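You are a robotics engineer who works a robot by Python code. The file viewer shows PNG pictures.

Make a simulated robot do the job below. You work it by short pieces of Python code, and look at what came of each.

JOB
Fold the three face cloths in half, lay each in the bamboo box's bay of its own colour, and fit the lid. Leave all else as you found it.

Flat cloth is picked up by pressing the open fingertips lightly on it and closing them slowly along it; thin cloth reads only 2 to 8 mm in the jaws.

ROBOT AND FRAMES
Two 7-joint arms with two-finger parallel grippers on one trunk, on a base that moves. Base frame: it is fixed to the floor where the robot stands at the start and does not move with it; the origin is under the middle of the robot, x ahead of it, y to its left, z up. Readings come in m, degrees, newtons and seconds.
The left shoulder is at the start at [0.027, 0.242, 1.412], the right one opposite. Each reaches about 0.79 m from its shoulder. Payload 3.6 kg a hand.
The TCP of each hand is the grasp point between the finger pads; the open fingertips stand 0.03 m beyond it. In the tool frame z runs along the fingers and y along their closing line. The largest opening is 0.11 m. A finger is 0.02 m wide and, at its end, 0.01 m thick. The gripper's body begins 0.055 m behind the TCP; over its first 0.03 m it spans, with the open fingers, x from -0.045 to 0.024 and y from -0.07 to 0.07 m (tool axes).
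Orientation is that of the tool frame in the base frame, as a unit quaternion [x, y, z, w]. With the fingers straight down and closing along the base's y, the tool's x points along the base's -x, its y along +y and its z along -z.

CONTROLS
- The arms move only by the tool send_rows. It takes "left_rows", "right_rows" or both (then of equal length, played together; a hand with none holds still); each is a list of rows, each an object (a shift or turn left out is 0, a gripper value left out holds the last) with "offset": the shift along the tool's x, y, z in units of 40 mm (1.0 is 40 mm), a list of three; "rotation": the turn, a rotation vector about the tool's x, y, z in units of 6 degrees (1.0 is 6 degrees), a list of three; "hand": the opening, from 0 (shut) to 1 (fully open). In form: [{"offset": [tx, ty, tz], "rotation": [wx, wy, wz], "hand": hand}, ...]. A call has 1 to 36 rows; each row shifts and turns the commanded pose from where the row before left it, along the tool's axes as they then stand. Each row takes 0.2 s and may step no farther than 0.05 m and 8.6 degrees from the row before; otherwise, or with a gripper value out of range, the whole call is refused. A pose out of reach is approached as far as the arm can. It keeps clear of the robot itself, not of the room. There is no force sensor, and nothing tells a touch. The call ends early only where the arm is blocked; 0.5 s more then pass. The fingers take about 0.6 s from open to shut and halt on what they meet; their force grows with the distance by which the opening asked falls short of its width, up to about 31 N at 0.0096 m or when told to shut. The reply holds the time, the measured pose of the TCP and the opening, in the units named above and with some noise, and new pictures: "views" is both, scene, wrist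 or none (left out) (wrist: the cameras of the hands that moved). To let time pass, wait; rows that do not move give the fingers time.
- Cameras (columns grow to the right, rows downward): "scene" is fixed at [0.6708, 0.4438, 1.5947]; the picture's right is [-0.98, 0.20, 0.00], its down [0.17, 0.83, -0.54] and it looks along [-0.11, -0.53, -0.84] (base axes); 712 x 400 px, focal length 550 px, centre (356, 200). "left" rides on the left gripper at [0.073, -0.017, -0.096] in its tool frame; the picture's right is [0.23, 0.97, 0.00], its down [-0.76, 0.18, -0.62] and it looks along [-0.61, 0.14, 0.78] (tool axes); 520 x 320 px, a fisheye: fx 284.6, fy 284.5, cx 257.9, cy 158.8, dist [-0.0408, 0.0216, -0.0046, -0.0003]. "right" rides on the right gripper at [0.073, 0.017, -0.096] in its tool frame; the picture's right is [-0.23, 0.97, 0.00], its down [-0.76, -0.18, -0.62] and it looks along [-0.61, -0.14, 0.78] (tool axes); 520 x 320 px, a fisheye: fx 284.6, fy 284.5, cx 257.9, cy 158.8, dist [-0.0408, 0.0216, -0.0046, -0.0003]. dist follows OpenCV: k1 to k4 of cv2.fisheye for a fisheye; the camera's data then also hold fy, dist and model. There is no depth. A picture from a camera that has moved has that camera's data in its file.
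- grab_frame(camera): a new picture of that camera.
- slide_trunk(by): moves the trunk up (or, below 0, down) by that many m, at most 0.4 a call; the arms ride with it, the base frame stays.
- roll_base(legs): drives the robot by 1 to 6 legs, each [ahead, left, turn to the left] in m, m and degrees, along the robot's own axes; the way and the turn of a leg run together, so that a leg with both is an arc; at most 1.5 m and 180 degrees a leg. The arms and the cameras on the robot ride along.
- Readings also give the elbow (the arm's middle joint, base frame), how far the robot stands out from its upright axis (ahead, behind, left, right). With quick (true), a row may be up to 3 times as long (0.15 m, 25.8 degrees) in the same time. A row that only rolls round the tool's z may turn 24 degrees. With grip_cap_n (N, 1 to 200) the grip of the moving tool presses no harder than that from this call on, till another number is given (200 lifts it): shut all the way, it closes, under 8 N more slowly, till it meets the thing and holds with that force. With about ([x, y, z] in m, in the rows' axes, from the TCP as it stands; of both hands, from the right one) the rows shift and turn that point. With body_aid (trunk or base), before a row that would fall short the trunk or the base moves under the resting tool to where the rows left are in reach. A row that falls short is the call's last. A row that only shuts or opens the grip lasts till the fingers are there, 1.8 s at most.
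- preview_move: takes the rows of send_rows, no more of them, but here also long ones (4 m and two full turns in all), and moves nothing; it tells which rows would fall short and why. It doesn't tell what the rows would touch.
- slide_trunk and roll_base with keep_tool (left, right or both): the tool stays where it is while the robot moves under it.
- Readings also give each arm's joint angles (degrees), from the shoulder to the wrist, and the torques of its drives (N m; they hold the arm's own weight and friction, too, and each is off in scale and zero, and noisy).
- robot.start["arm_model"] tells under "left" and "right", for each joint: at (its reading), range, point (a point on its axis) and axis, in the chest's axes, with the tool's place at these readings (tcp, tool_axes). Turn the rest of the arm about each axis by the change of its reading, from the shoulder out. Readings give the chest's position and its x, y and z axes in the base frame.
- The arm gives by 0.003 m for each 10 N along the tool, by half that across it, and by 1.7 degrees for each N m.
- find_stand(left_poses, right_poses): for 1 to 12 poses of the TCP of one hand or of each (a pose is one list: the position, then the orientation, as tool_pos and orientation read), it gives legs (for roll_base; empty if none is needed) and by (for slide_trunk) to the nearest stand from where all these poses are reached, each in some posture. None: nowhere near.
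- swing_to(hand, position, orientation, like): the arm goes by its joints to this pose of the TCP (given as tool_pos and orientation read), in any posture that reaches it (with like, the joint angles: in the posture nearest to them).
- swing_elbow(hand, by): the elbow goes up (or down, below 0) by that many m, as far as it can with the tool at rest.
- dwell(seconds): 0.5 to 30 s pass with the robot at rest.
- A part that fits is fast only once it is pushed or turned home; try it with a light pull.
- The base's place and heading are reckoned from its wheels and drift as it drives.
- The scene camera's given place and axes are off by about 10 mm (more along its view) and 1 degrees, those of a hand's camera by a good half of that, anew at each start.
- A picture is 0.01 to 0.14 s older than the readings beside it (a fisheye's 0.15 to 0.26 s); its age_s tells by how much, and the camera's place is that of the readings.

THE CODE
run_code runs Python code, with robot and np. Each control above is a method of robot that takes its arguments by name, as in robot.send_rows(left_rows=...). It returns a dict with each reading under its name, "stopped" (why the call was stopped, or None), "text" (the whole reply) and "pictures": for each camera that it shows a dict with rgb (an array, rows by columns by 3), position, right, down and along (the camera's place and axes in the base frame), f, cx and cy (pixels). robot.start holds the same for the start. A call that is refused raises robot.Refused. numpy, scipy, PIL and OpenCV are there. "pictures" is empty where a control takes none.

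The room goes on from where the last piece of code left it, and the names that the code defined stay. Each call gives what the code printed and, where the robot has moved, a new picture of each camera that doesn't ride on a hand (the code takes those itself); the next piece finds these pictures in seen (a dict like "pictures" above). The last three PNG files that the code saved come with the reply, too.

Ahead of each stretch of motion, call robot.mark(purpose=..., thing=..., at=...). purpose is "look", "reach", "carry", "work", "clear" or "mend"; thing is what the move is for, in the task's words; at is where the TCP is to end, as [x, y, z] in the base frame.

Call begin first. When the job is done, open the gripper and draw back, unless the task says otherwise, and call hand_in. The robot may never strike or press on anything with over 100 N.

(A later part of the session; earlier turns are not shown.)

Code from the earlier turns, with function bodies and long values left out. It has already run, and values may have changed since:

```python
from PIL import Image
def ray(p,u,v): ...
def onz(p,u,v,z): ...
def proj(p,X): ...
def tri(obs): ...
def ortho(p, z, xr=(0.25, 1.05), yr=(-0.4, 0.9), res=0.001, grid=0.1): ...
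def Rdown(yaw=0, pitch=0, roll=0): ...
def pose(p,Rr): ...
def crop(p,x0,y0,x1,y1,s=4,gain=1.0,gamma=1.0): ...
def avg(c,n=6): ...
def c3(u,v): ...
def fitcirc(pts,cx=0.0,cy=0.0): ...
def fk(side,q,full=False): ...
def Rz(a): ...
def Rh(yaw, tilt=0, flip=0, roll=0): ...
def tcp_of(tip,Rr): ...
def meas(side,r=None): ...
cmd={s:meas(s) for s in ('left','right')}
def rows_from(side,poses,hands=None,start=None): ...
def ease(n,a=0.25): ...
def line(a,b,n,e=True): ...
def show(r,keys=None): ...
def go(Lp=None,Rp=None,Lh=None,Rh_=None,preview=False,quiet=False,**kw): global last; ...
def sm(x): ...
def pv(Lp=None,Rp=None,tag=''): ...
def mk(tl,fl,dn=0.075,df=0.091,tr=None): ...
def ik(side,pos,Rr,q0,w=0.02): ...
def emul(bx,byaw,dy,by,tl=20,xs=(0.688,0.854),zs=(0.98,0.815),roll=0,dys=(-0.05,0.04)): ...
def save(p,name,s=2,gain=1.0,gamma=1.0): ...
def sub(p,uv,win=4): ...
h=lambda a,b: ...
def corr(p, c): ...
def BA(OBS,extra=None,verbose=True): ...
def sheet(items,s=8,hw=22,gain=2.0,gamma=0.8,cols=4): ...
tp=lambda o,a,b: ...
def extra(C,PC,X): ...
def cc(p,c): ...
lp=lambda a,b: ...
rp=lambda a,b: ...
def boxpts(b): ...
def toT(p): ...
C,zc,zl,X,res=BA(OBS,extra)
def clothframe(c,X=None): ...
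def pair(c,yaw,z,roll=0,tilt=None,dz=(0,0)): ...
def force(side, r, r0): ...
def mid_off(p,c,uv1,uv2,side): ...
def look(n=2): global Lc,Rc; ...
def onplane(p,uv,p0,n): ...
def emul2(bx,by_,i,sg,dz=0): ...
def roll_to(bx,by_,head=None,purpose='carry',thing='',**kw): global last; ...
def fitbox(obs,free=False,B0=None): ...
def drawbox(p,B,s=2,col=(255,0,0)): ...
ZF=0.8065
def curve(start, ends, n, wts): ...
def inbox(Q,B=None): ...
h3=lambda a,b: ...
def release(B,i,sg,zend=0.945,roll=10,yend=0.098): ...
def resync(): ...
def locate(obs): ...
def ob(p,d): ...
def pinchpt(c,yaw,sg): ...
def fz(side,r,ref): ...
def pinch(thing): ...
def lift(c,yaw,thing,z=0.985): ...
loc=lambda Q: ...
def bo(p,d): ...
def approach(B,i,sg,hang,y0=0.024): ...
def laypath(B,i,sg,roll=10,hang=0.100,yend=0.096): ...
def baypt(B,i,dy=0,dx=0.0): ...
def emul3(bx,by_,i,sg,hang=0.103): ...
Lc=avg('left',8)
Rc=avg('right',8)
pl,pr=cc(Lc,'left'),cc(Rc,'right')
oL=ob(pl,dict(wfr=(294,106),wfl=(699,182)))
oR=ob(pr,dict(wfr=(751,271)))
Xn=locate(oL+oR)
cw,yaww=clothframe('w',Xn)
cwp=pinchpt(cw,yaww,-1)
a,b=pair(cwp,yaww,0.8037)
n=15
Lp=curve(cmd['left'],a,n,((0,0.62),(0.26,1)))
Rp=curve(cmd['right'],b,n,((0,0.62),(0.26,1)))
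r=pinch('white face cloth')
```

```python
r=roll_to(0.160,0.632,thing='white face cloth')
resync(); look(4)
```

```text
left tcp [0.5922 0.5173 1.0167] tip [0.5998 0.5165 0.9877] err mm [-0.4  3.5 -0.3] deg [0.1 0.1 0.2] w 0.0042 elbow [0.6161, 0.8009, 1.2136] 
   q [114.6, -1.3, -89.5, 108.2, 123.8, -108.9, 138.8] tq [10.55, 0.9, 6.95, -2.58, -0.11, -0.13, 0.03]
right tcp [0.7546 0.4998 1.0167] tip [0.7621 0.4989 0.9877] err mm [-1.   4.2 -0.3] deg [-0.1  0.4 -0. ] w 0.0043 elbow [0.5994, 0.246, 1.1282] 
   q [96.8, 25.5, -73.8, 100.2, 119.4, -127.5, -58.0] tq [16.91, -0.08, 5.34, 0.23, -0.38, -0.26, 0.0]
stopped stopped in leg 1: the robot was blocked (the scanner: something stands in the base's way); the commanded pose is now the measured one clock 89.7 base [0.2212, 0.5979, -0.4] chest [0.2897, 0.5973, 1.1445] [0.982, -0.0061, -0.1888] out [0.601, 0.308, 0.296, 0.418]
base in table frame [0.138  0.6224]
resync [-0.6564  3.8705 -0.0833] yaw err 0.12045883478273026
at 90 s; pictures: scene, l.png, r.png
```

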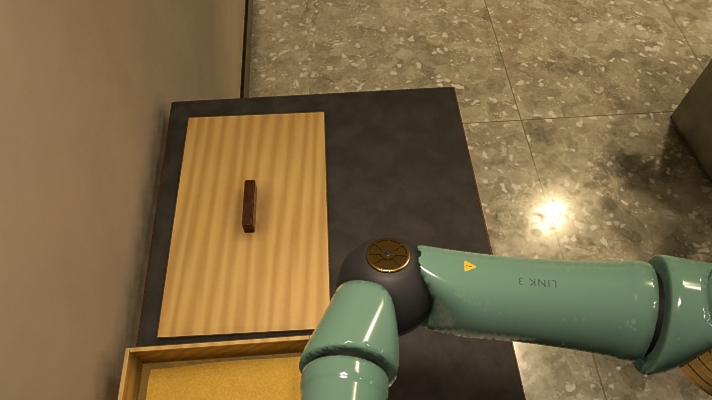

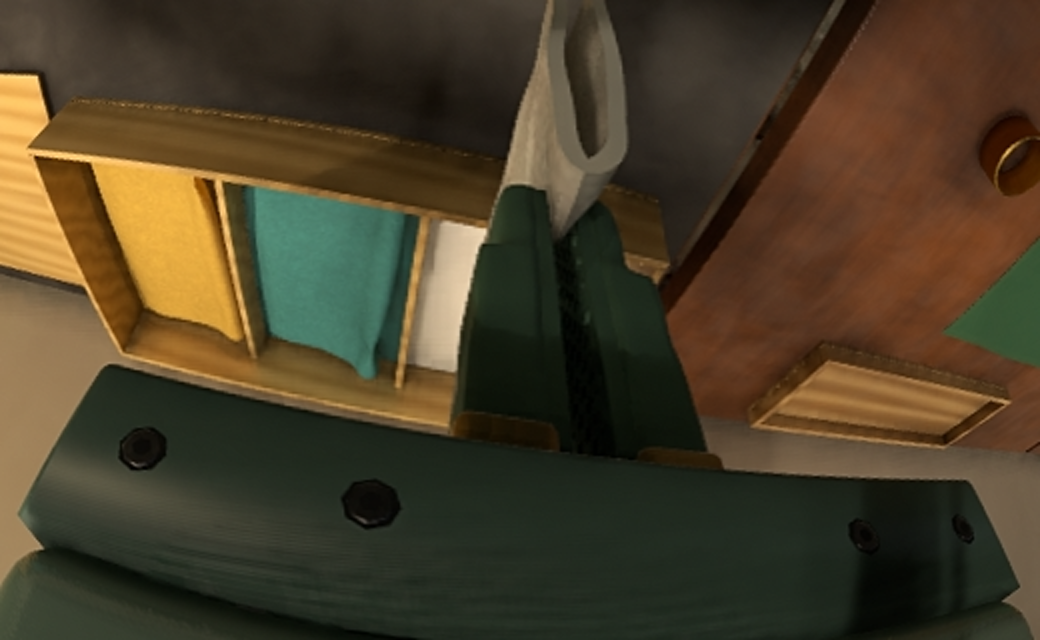

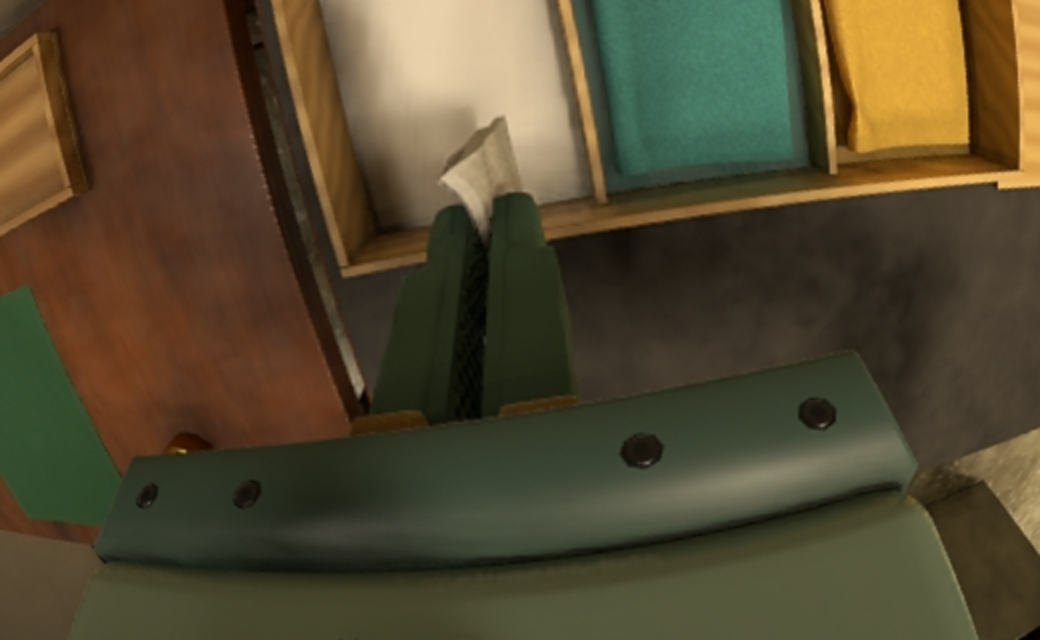

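```python
pl,pr=cc(Lc,'left'),cc(Rc,'right')
oL=bo(pl,dict(rim_nr=(27,149),bot_nr=(75,99),rim_fr=(121,353),bot_nl=(659,199),d1_f=(255,358),d2_f=(399,388)))
oR=bo(pr,dict(rim_nl=(342,277),fl_nl=(377,233),d1_n=(833,173),d2_n=(602,203)))
fitbox(oL); fitbox(oR); BOX=fitbox(oL+oR)
Image.fromarray(drawbox(pl,BOX,3)).save('l.png');Image.fromarray(drawbox(pr,BOX,3)).save('r.png')
def plan(B,i,sg,hang,tilt,r0,r1,yend=0.096,y0=0.024,dx=0.001):
    a,b=pair(baypt(B,i,sg*(y0-0.067),dx),B[2],ZF+hang+0.018,-sg*r0,tilt); n=14
    La,Ra=curve(cmd['left'],a,n,((0,0.68),(0.55,1))),curve(cmd['right'],b,n,((0,0.68),(0.55,1)))
    key=np.array([(0.019,0.107),(0.013,0.101),(0.013,0.094),(0.019,0.088),(0.027,0.082),(0.036,0.075),(0.045,0.068),(0.054,0.060),(0.063,0.051),(0.072,0.042),(0.080,0.033),(0.087,0.026),(0.092,0.020),(0.096,0.016),(0.098,0.015)])
    key[:,1]+=(hang-0.094)*np.linspace(1,0,len(key))**2; key[:,0]+=(yend-0.098)*np.linspace(0,1,len(key))
    for k,(y_,z_) in enumerate(key):
        a,b=pair(baypt(B,i,sg*(y_-0.067),dx),B[2],ZF+z_,-sg*(r0+(r1-r0)*sm((k-1)/(len(key)-2)*1.1)),tilt); La.append(a);Ra.append(b)
    return La,Ra
for tilt,r0_,r1_ in [(15,0,10),(15,10,10),(18,6,10),(20,0,10),(20,6,10),(20,10,10),(22,5,10)]:
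    pv(*plan(BOX,1,-1,0.103,tilt,r0_,r1_),str((tilt,r0_,r1_)))
```

```text
[ 0.8346  0.3832 -7.5262  0.2537  0.4239  0.0607  0.0325  0.0057  0.0689] [-0.5  0.1 -0.6 -1.1  0.2  1.2  0.2  0.3  0.7  0.3 -0.4 -0. ]
[ 0.8341  0.3816 -7.3698  0.2537  0.4239  0.0607  0.0325  0.0057  0.0689] [-0.3 -0.3 -0.2  0.6 -0.3 -0.   0.7 -0.1]
[ 0.8343  0.3822 -7.3251  0.2537  0.4239  0.0607  0.0325  0.0057  0.0689] [-1.1  0.4 -1.2 -0.8  0.1  1.3 -0.6 -0.4  0.4  0.3 -0.7 -0.2 -0.7 -0.2 -0.6  0.7 -0.7 -0.1  0.2 -0.1]
(15, 0, 10) : right hand would fall short: row 9, 11, 16 (row 9: the arm is stretched; short by 0.014 m and 0.0 degrees; another posture of the arm reaches the last pose; )
(15, 10, 10) : right hand would fall short: row 16 (row 16: the arm would meet the other arm; short by 0.005 m and 0.0 degrees; another posture of the arm reaches the last pose; )
(18, 6, 10) : every row is in reach
(20, 0, 10) : every row is in reach
(20, 6, 10) : every row is in reach
(20, 10, 10) : every row is in reach
(22, 5, 10) : every row is in reach
at 90 s; pictures: scene, l.png, r.png
```

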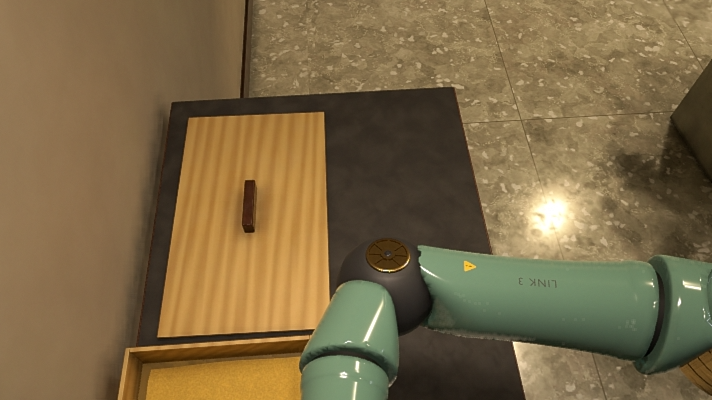

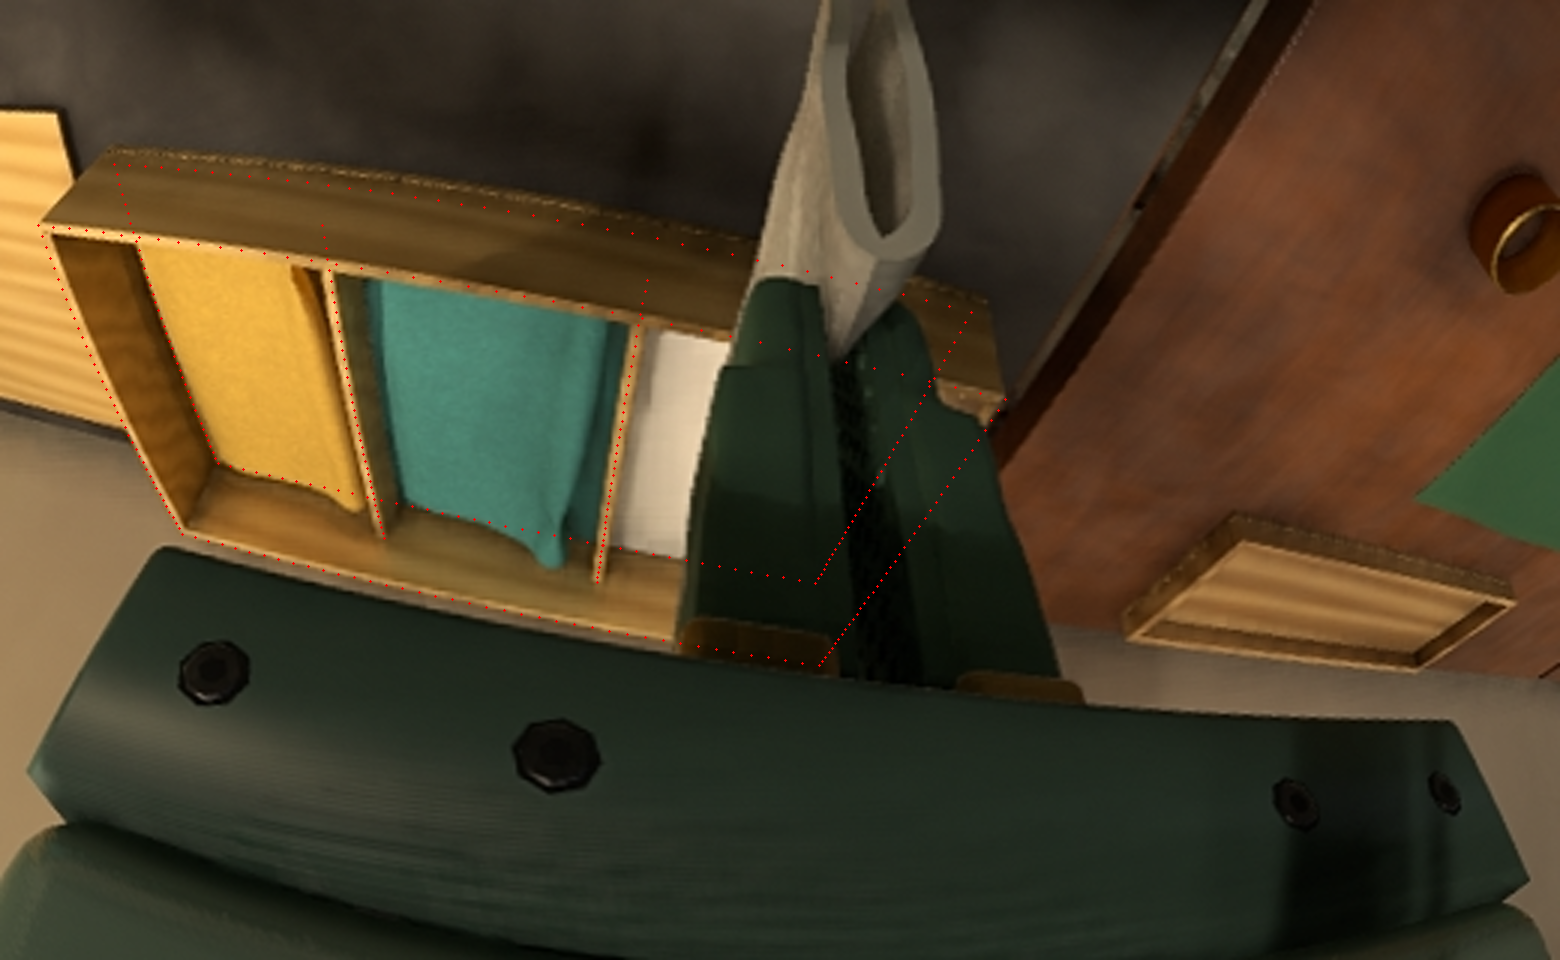

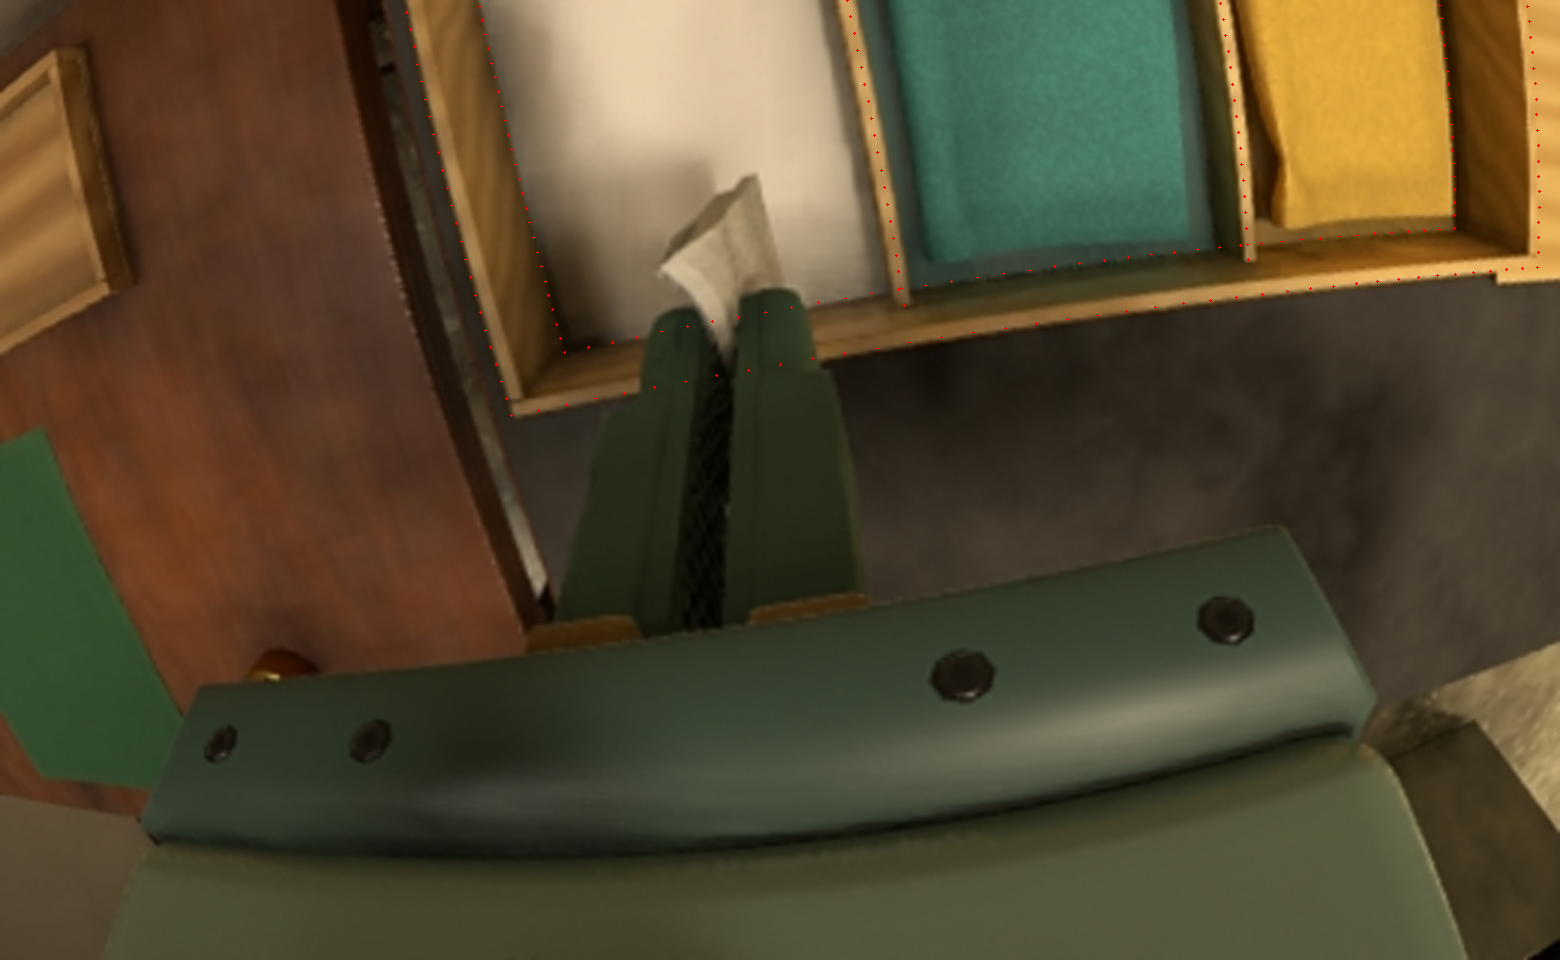

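```python
TILT=19
Lp,Rp=plan(BOX,1,-1,0.103,19,5,11,yend=0.097)
r=go(Lp,Rp,preview=True)
if 'every row' in r['text']:
    robot.mark(purpose='carry',thing='white face cloth',at=[float(x) for x in Lp[-1][0]])
    r=go(Lp,Rp); look(3)
    save(Lc,'l.png',3,1.2,0.85);save(Rc,'r.png',3,1.2,0.85)
```

```text
every row is in reach
left tcp [0.7607 0.4955 0.8491] tip [0.7709 0.4997 0.8212] err mm [-0.8 -0.5 -0.2] deg [0.  0.3 0.1] w 0.0041 elbow [0.5982, 0.7372, 1.0714] 
   q [88.3, -13.3, -95.7, 60.9, 91.3, -102.9, 101.5] tq [13.32, -2.42, 5.43, 0.13, -0.21, -0.15, 0.02]
right tcp [0.9234 0.4742 0.8499] tip [0.9337 0.4783 0.822 ] err mm [-0.7 -0.9  0.6] deg [0.  0.2 0.1] w 0.0042 elbow [0.6007, 0.316, 1.0345] 
   q [78.5, 11.5, -63.1, 49.5, 79.1, -83.0, -114.3] tq [20.3, -0.47, 3.66, 3.44, 0.04, 0.41, 0.07]
stopped None clock 95.7 base [0.2212, 0.5979, -0.4] chest [0.29, 0.599, 1.1438] [0.9819, -0.0061, -0.1895] out [0.756, 0.308, 0.306, 0.357]
at 96 s; pictures: scene, l.png, r.png
```

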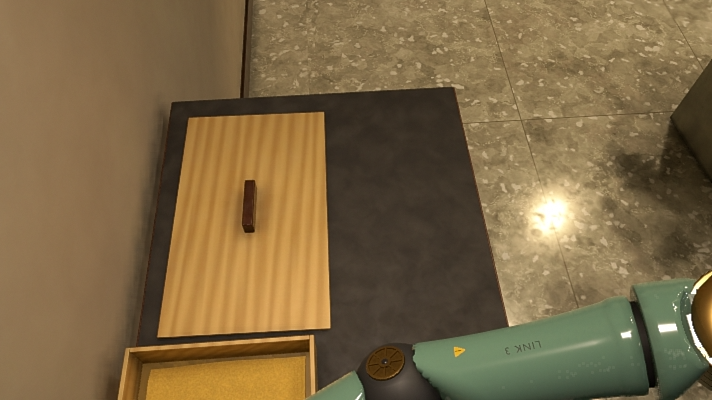

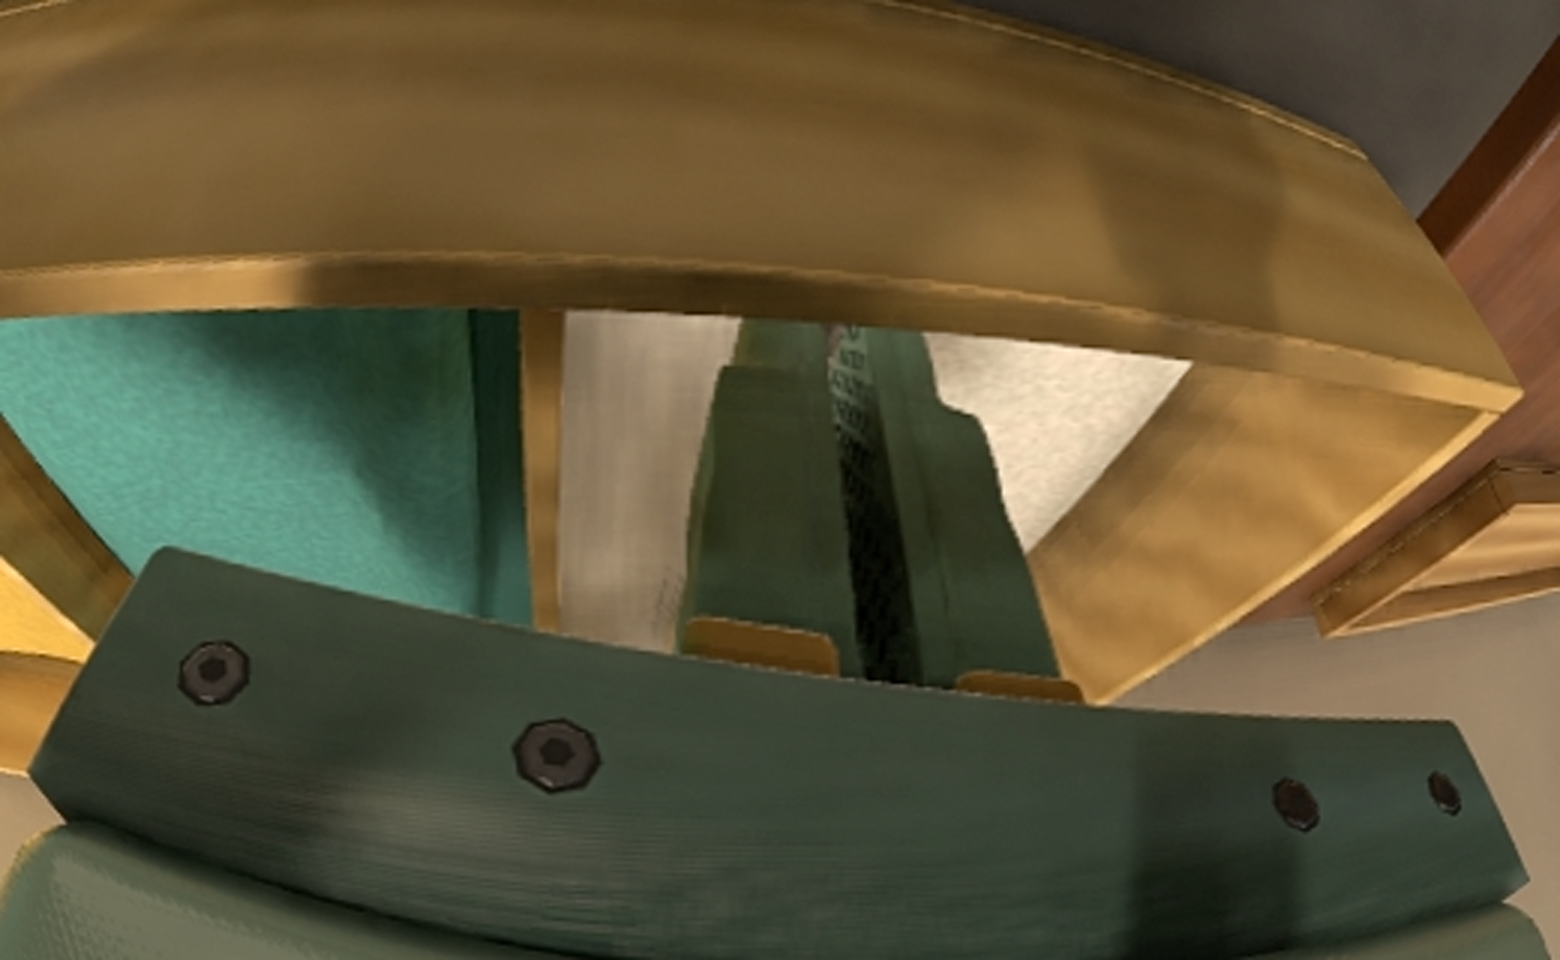

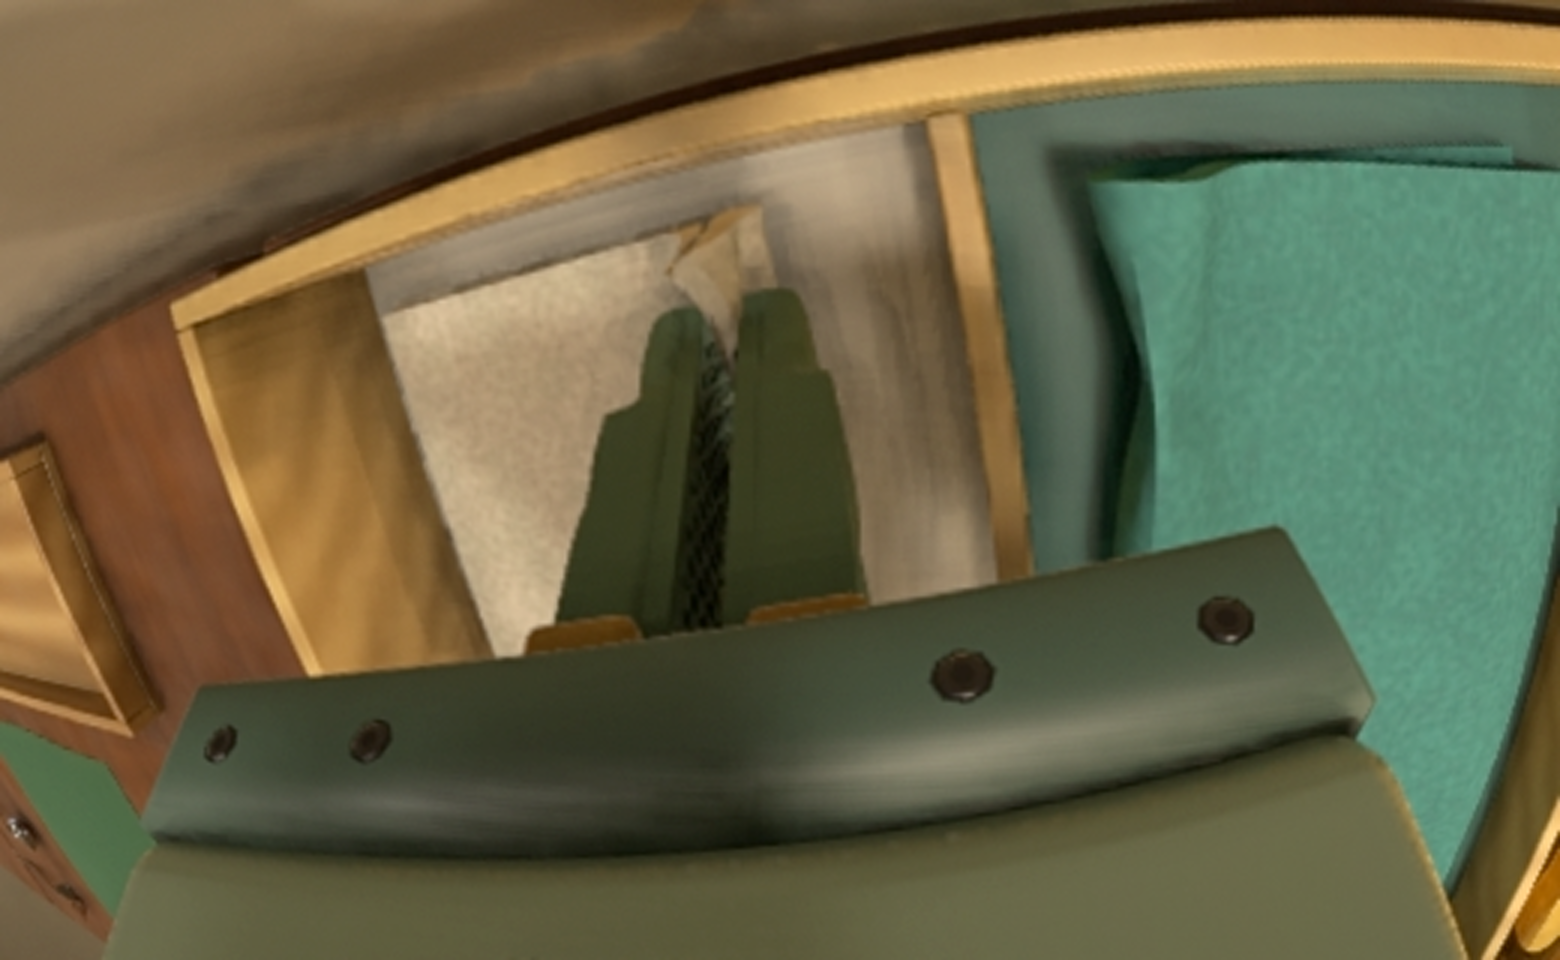

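```python
pr=cc(Rc,'right'); pl=cc(Lc,'left'); R7=Rc
print('white corner',inbox(onz(pr,*h3(385,316),ZF+0.007)),'edge',inbox(onz(pr,*h3(497,655),ZF+0.007)),inbox(onz(pl,*h3(1190,365),ZF+0.007)),'wall foot',inbox(onz(pr,*h3(366,272),ZF)))
print('teal ear',[inbox(onz(pr,*h3(1088,182),z_)) for z_ in (0.83,0.838)],'teal dent',inbox(onz(pr,*h3(1150,380),0.826)))
Image.fromarray(crop(avg('right',6),105,50,275,170,8,1.3,1.0)).save('a.png')
def release2(B,i,sg,roll=11,yend=0.097):
    Lp=[cmd['left']];Rp=[cmd['right']];hs=[0.18]
    for y_,z_,ro,hh in [(yend+0.003,0.017,roll,0.18),(yend+0.008,0.022,roll,0.18),(yend+0.011,0.029,roll,0.16),(yend+0.014,0.036,roll,0.14),(yend+0.02,0.043,roll,0.12),(yend+0.026,0.056,roll*0.8,0.12),(yend+0.028,0.076,roll*0.5,0.2),(yend+0.028,0.098,roll*0.2,0.3),(yend+0.028,0.114,0,0.36),(yend+0.028,0.12,0,0.36)]:
        a,b=pair(baypt(B,i,sg*(y_-0.067),0.001-0.015*sm((z_-0.06)/0.06)),B[2],ZF+z_,-sg*ro); Lp.append(a);Rp.append(b);hs.append(hh)
    return Lp,Rp,hs
Lp,Rp,hs=release2(BOX,1,-1)
r=go(Lp,Rp,preview=True)
```

```text
white corner [0.1074 0.1939 0.8135] edge [0.0191 0.1951 0.8135] [-0.0735  0.192   0.8135] wall foot [0.1187 0.2025 0.8065]
teal ear [array([0.1061, 0.0478, 0.83  ]), array([0.1065, 0.0486, 0.838 ])] teal dent [0.073  0.0413 0.826 ]
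every row is in reach
at 96 s; pictures: scene, a.png
```

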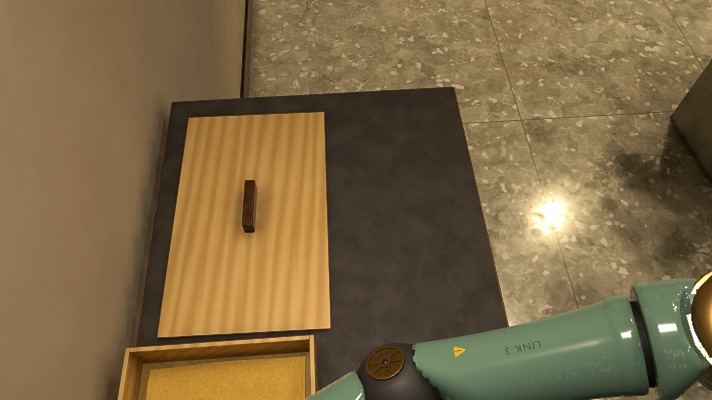

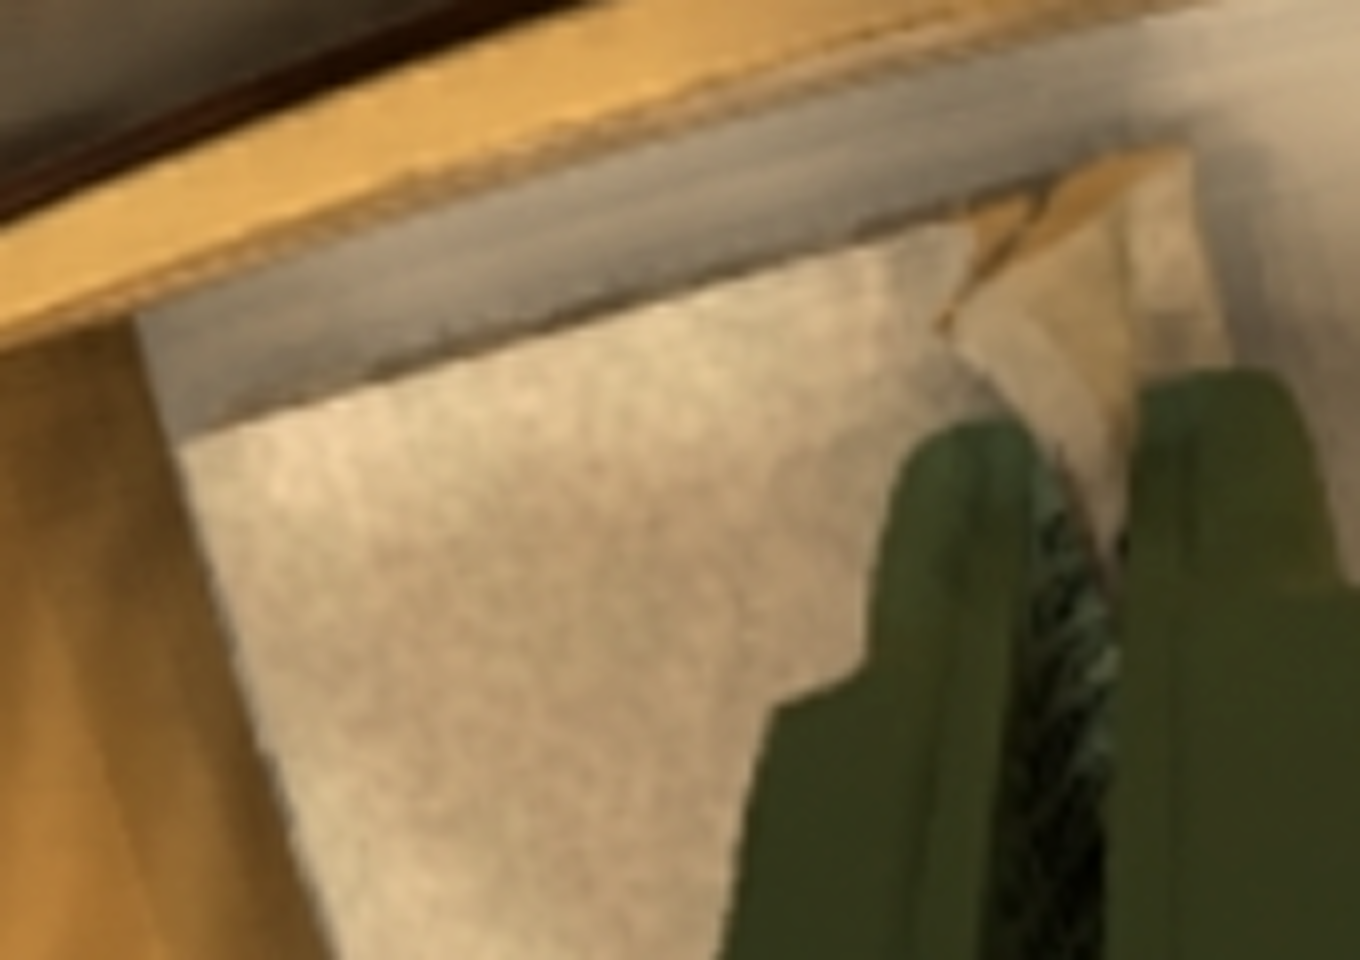

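```python
robot.mark(purpose='clear',thing='white face cloth',at=[float(x) for x in Lp[-1][0]])
r=go(Lp,Rp,hs,hs); look(4)
save(Lc,'l.png',3,1.2,0.85);save(Rc,'r.png',3,1.2,0.85)
```

```text
left tcp [0.7436 0.4743 0.9542] tip [0.7531 0.4733 0.9258] err mm [-0.1 -1.2 -0.7] deg [0.4 0.4 0.2] w 0.0402 elbow [0.6126, 0.7618, 1.1196] 
   q [96.8, -8.7, -86.1, 72.9, 101.0, -107.1, 108.3] tq [13.79, -1.41, 6.27, -0.84, -0.08, -0.15, -0.01]
right tcp [0.9058 0.4548 0.9553] tip [0.9153 0.4536 0.9269] err mm [-0.6  0.2  0.4] deg [ 0.1  0.3 -0.1] w 0.0394 elbow [0.6126, 0.2987, 1.0888] 
   q [88.5, 15.0, -65.9, 60.2, 89.7, -107.6, -99.2] tq [20.4, -1.03, 4.35, 2.35, -0.2, -0.04, -0.05]
stopped None clock 103.1 base [0.2212, 0.5979, -0.4] chest [0.2901, 0.5979, 1.1456] [0.9822, -0.0061, -0.1879] out [0.742, 0.308, 0.302, 0.375]
at 103 s; pictures: scene, l.png, r.png
```

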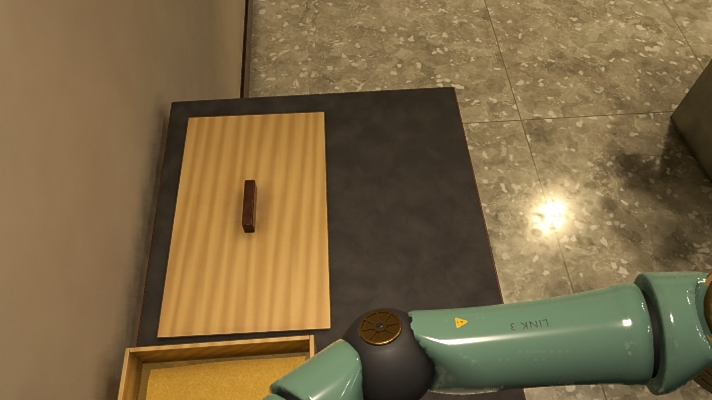

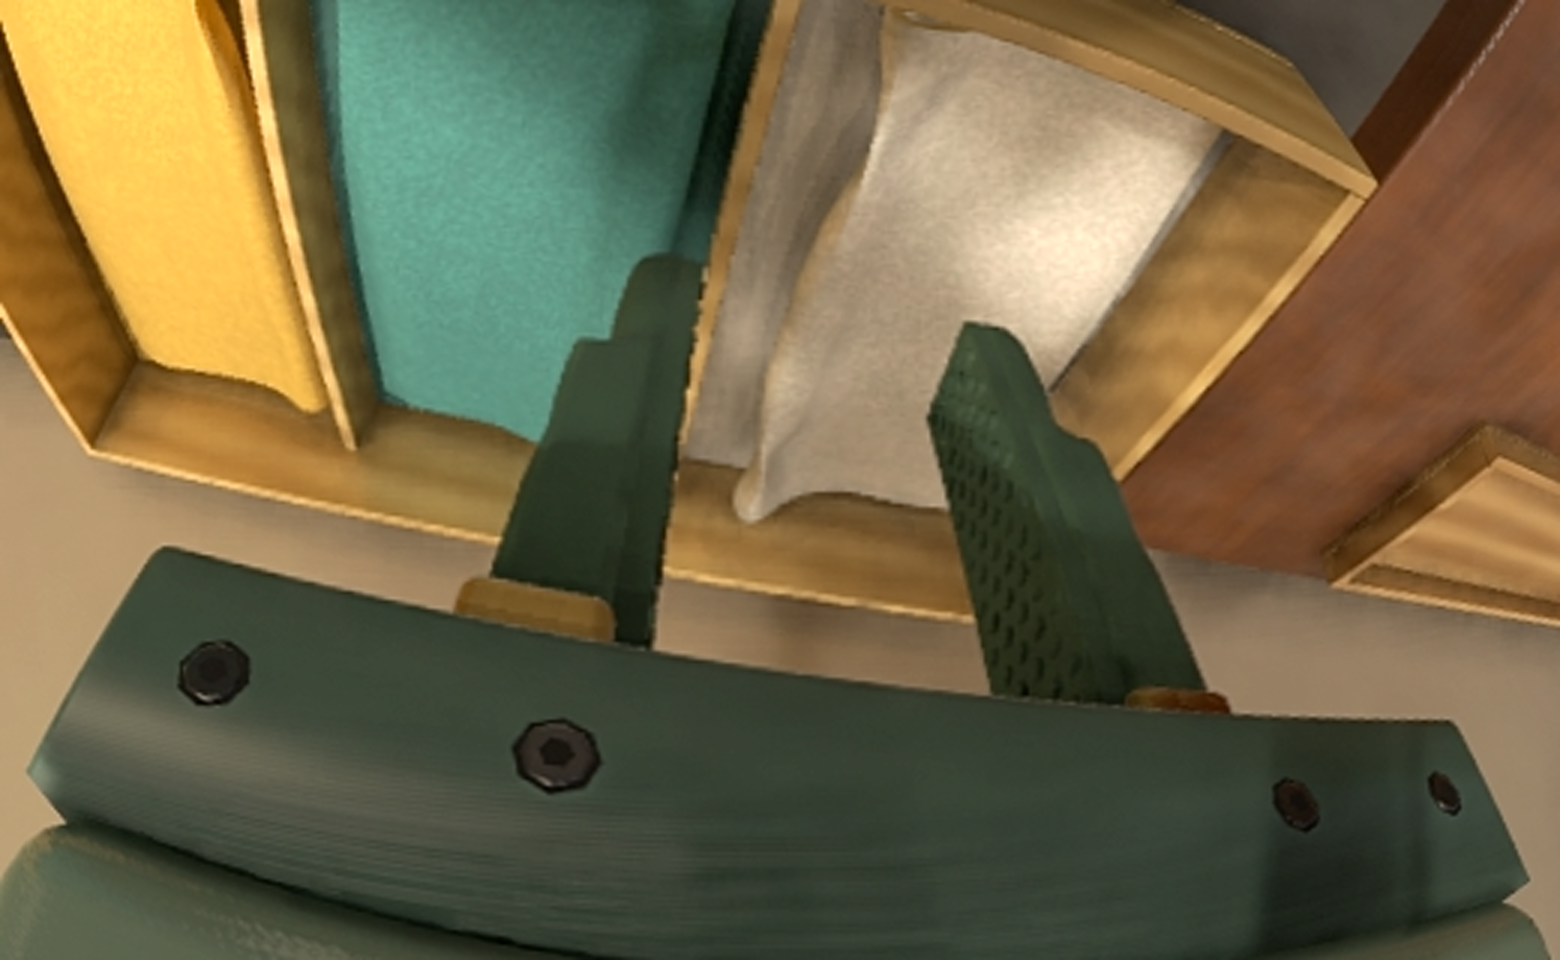

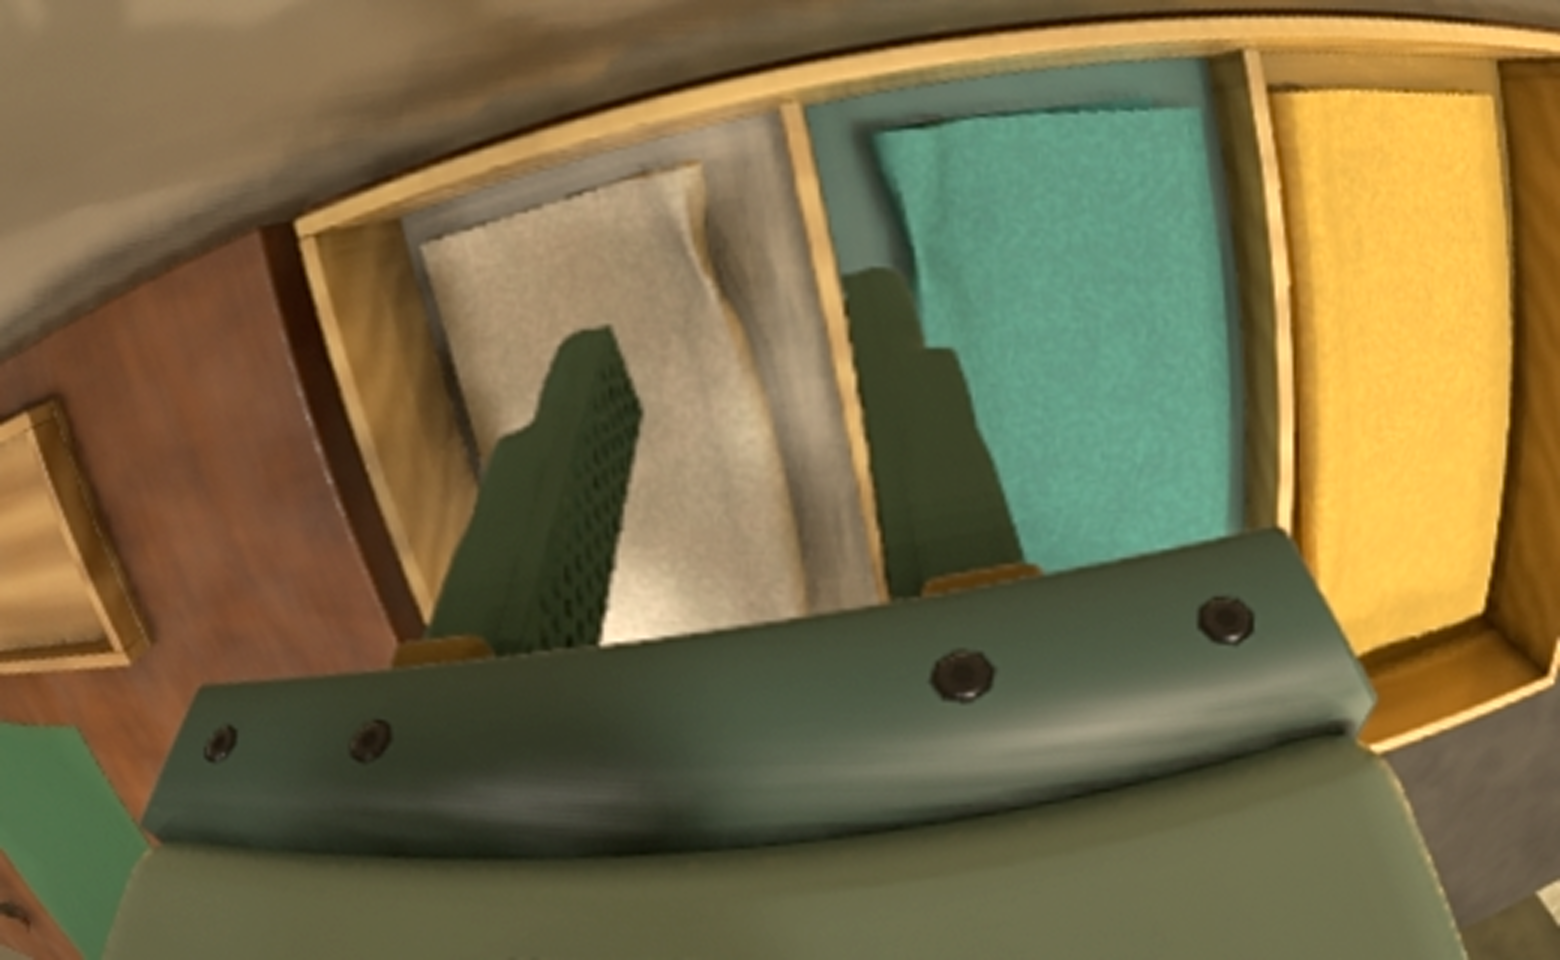

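```python
pr=cc(Rc,'right'); pl=cc(Lc,'left')
for nm,a_,b_ in [('white far ear top',(752,521),(676,173)),('white far ear side',(735,497),(702,165)),('yellow far',(312,412),(1290,92))]:
    Q,e=tri([(pl,*h3(*a_)),(pr,*h3(*b_))]); print(nm,inbox(Q),e)
for uv in [(890,10),(880,100),(862,175),(830,230),(790,320),(765,400),(760,470)]:
    print(uv,[inbox(onz(pl,*h3(*uv),z_)) for z_ in (0.82,0.835)])
for uv in [(702,165),(706,250),(735,320),(770,420),(805,600),(877,133),(905,210),(922,300)]:
    print('R',uv,[inbox(onz(pr,*h3(*uv),z_)) for z_ in (0.82,0.835)])
Image.fromarray(np.hstack([crop(Lc,220,0,360,190,6,1.3,1.0),crop(Rc,200,20,330,210,6,1.3,1.0)])).save('a.png')
```

```text
white far ear top [0.1078 0.1026 0.8419] [0.0007, 0.0007]
white far ear side [0.1087 0.0957 0.8316] [0.0003, 0.0003]
yellow far [ 0.1066 -0.0893  0.8285] [0.0019, 0.0019]
(890, 10) [array([-0.1034,  0.0919,  0.82  ]), array([-0.1098,  0.0893,  0.835 ])]
(880, 100) [array([-0.0766,  0.0975,  0.82  ]), array([-0.0851,  0.0944,  0.835 ])]
(862, 175) [array([-0.051 ,  0.1001,  0.82  ]), array([-0.0614,  0.0969,  0.835 ])]
(830, 230) [array([-0.0285,  0.097 ,  0.82  ]), array([-0.0406,  0.094 ,  0.835 ])]
(790, 320) [array([0.0129, 0.0948, 0.82  ]), array([-0.0024,  0.0919,  0.835 ])]
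(765, 400) [array([0.0569, 0.0959, 0.82  ]), array([0.0383, 0.093 , 0.835 ])]
(760, 470) [array([0.1029, 0.1038, 0.82  ]), array([0.0808, 0.1003, 0.835 ])]
R (702, 165) [array([0.1091, 0.0977, 0.82  ]), array([0.1085, 0.0955, 0.835 ])]
R (706, 250) [array([0.0836, 0.1022, 0.82  ]), array([0.0845, 0.0997, 0.835 ])]
R (735, 320) [array([0.0608, 0.0984, 0.82  ]), array([0.0631, 0.0961, 0.835 ])]
R (770, 420) [array([0.0277, 0.0947, 0.82  ]), array([0.032 , 0.0927, 0.835 ])]
R (805, 600) [array([-0.0366,  0.0965,  0.82  ]), array([-0.0285,  0.0944,  0.835 ])]
R (877, 133) [array([0.108 , 0.0455, 0.82  ]), array([0.1075, 0.0464, 0.835 ])]
R (905, 210) [array([0.0838, 0.042 , 0.82  ]), array([0.0847, 0.0431, 0.835 ])]
R (922, 300) [array([0.0561, 0.042 , 0.82  ]), array([0.0587, 0.043 , 0.835 ])]
at 103 s; pictures: a.png
```

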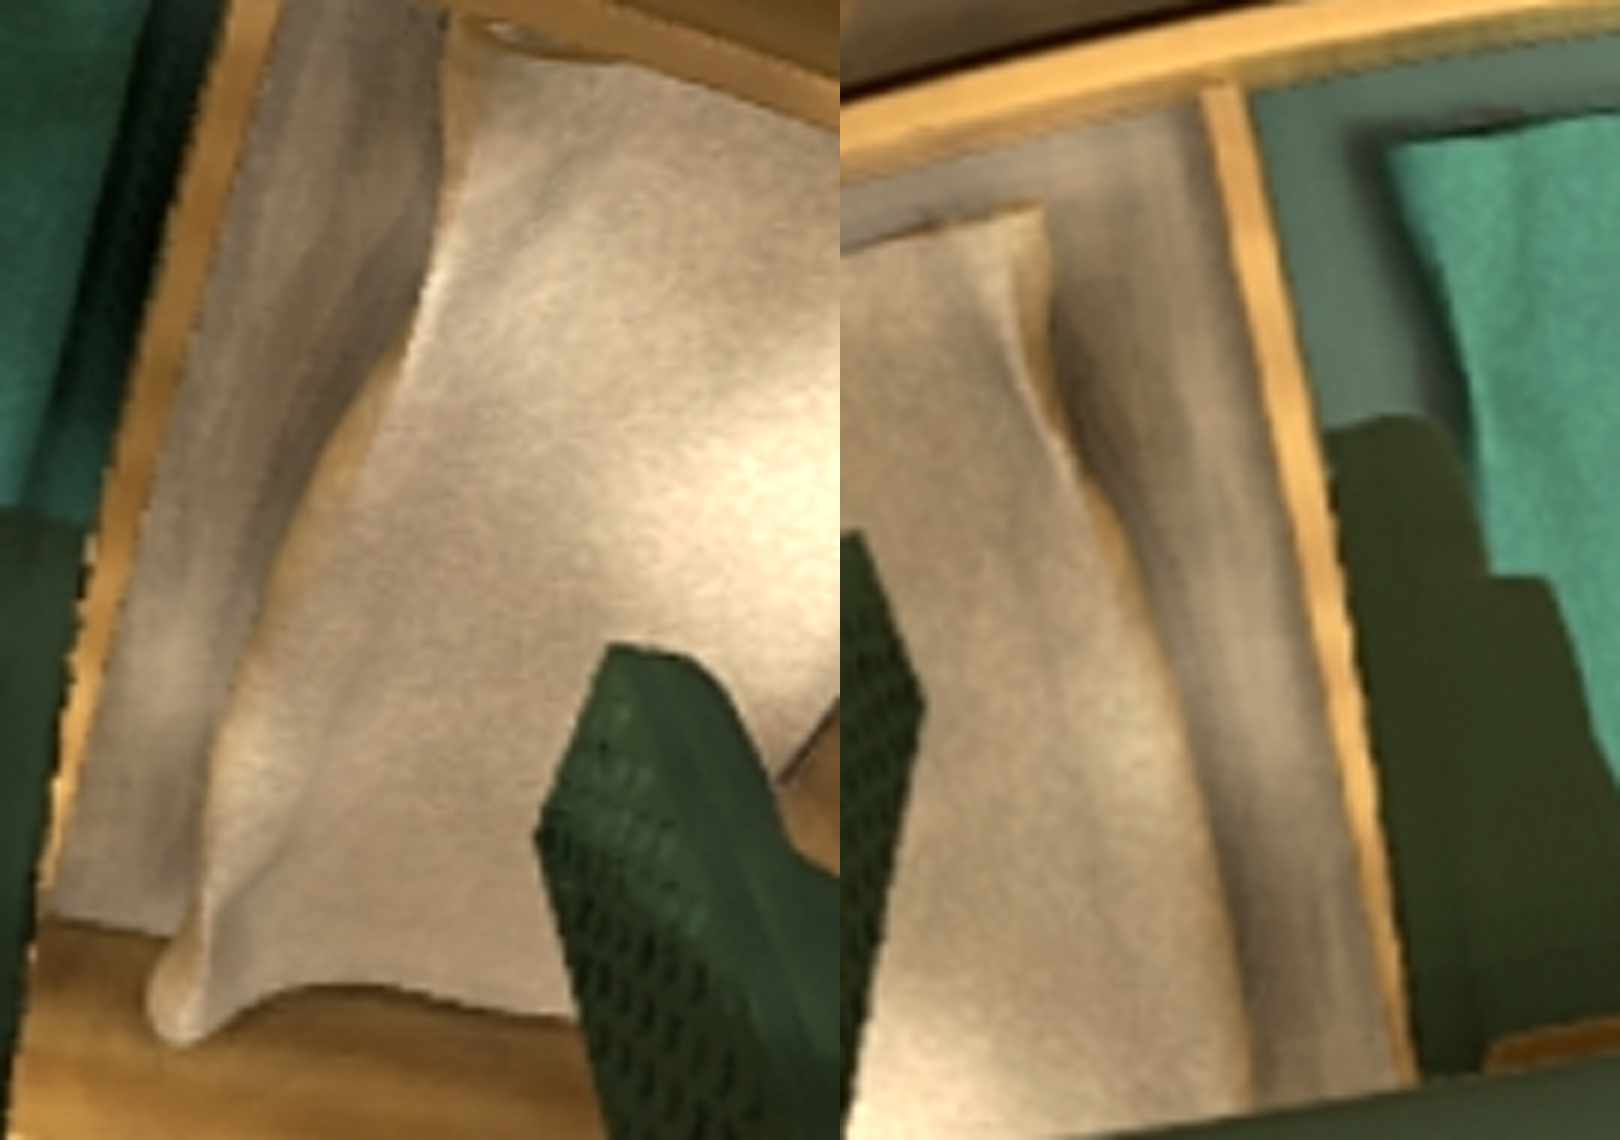

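```python
def boxpose(x_,y_,z_,tilt,flip):
    Rr=Rh(BOX[2],tilt,flip); return tcp_of(np.array([BOX[0],BOX[1],0])+Rz(BOX[2]).apply([x_,y_,z_]),Rr),Rr
seq=[(0.915,0.050),(0.895,0.066),(0.872,0.080),(0.852,0.086),(0.838,0.086),(0.830,0.083),(0.826,0.076),(0.824,0.068),(0.8225,0.060),(0.821,0.052),(0.8195,0.045),(0.818,0.040),(0.8172,0.038),(0.817,0.038),(0.8171,0.038),(0.821,0.038),(0.833,0.038),(0.855,0.038),(0.883,0.038),(0.908,0.038),(0.922,0.038),(0.9265,0.038)]
Lp=[];Rp=[];hs=[]
for k,(z_,w_) in enumerate(seq):
    f=sm((k+1)/3.2); g=sm((k-17)/4)
    Lp.append(boxpose(-0.092+0.007*f,0.081-0.009*f,z_-0.0008*f,19-6*f,0)); Rp.append(boxpose(0.072+0.021*f-0.015*g,0.081-0.009*f,z_,19,180)); hs.append(w_/0.11)
r=go(Lp,Rp,preview=True)
if 'every row' in r['text']:
    robot.mark(purpose='work',thing='white and teal face cloths',at=[float(x) for x in Rp[13][0]])
    r=go(Lp,Rp,hs,hs); look(4)
    save(Lc,'l.png',3,1.2,0.85);save(Rc,'r.png',3,1.2,0.85)
```

```text
every row is in reach
left tcp [0.7528 0.4654 0.9543] tip [0.7593 0.4646 0.925 ] err mm [ 0.3  0.1 -0.6] deg [0.  0.3 0.2] w 0.0375 elbow [0.6072, 0.7398, 1.1176] 
   q [95.9, -13.2, -82.8, 61.7, 105.5, -109.8, 102.2] tq [14.07, -1.76, 6.06, -0.43, -0.12, -0.01, -0.01]
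right tcp [0.9106 0.4439 0.9543] tip [0.9201 0.4426 0.9259] err mm [-0.6 -1.  -0.6] deg [-0.   0.4 -0. ] w 0.0374 elbow [0.6114, 0.2972, 1.0897] 
   q [89.0, 15.5, -66.1, 59.0, 89.7, -106.8, -101.2] tq [20.74, -0.86, 4.17, 2.12, -0.19, -0.03, -0.07]
stopped None clock 108.2 base [0.2212, 0.5979, -0.4] chest [0.2905, 0.5978, 1.1453] [0.982, -0.0061, -0.1888] out [0.747, 0.308, 0.306, 0.377]
at 108 s; pictures: scene, l.png, r.png
```

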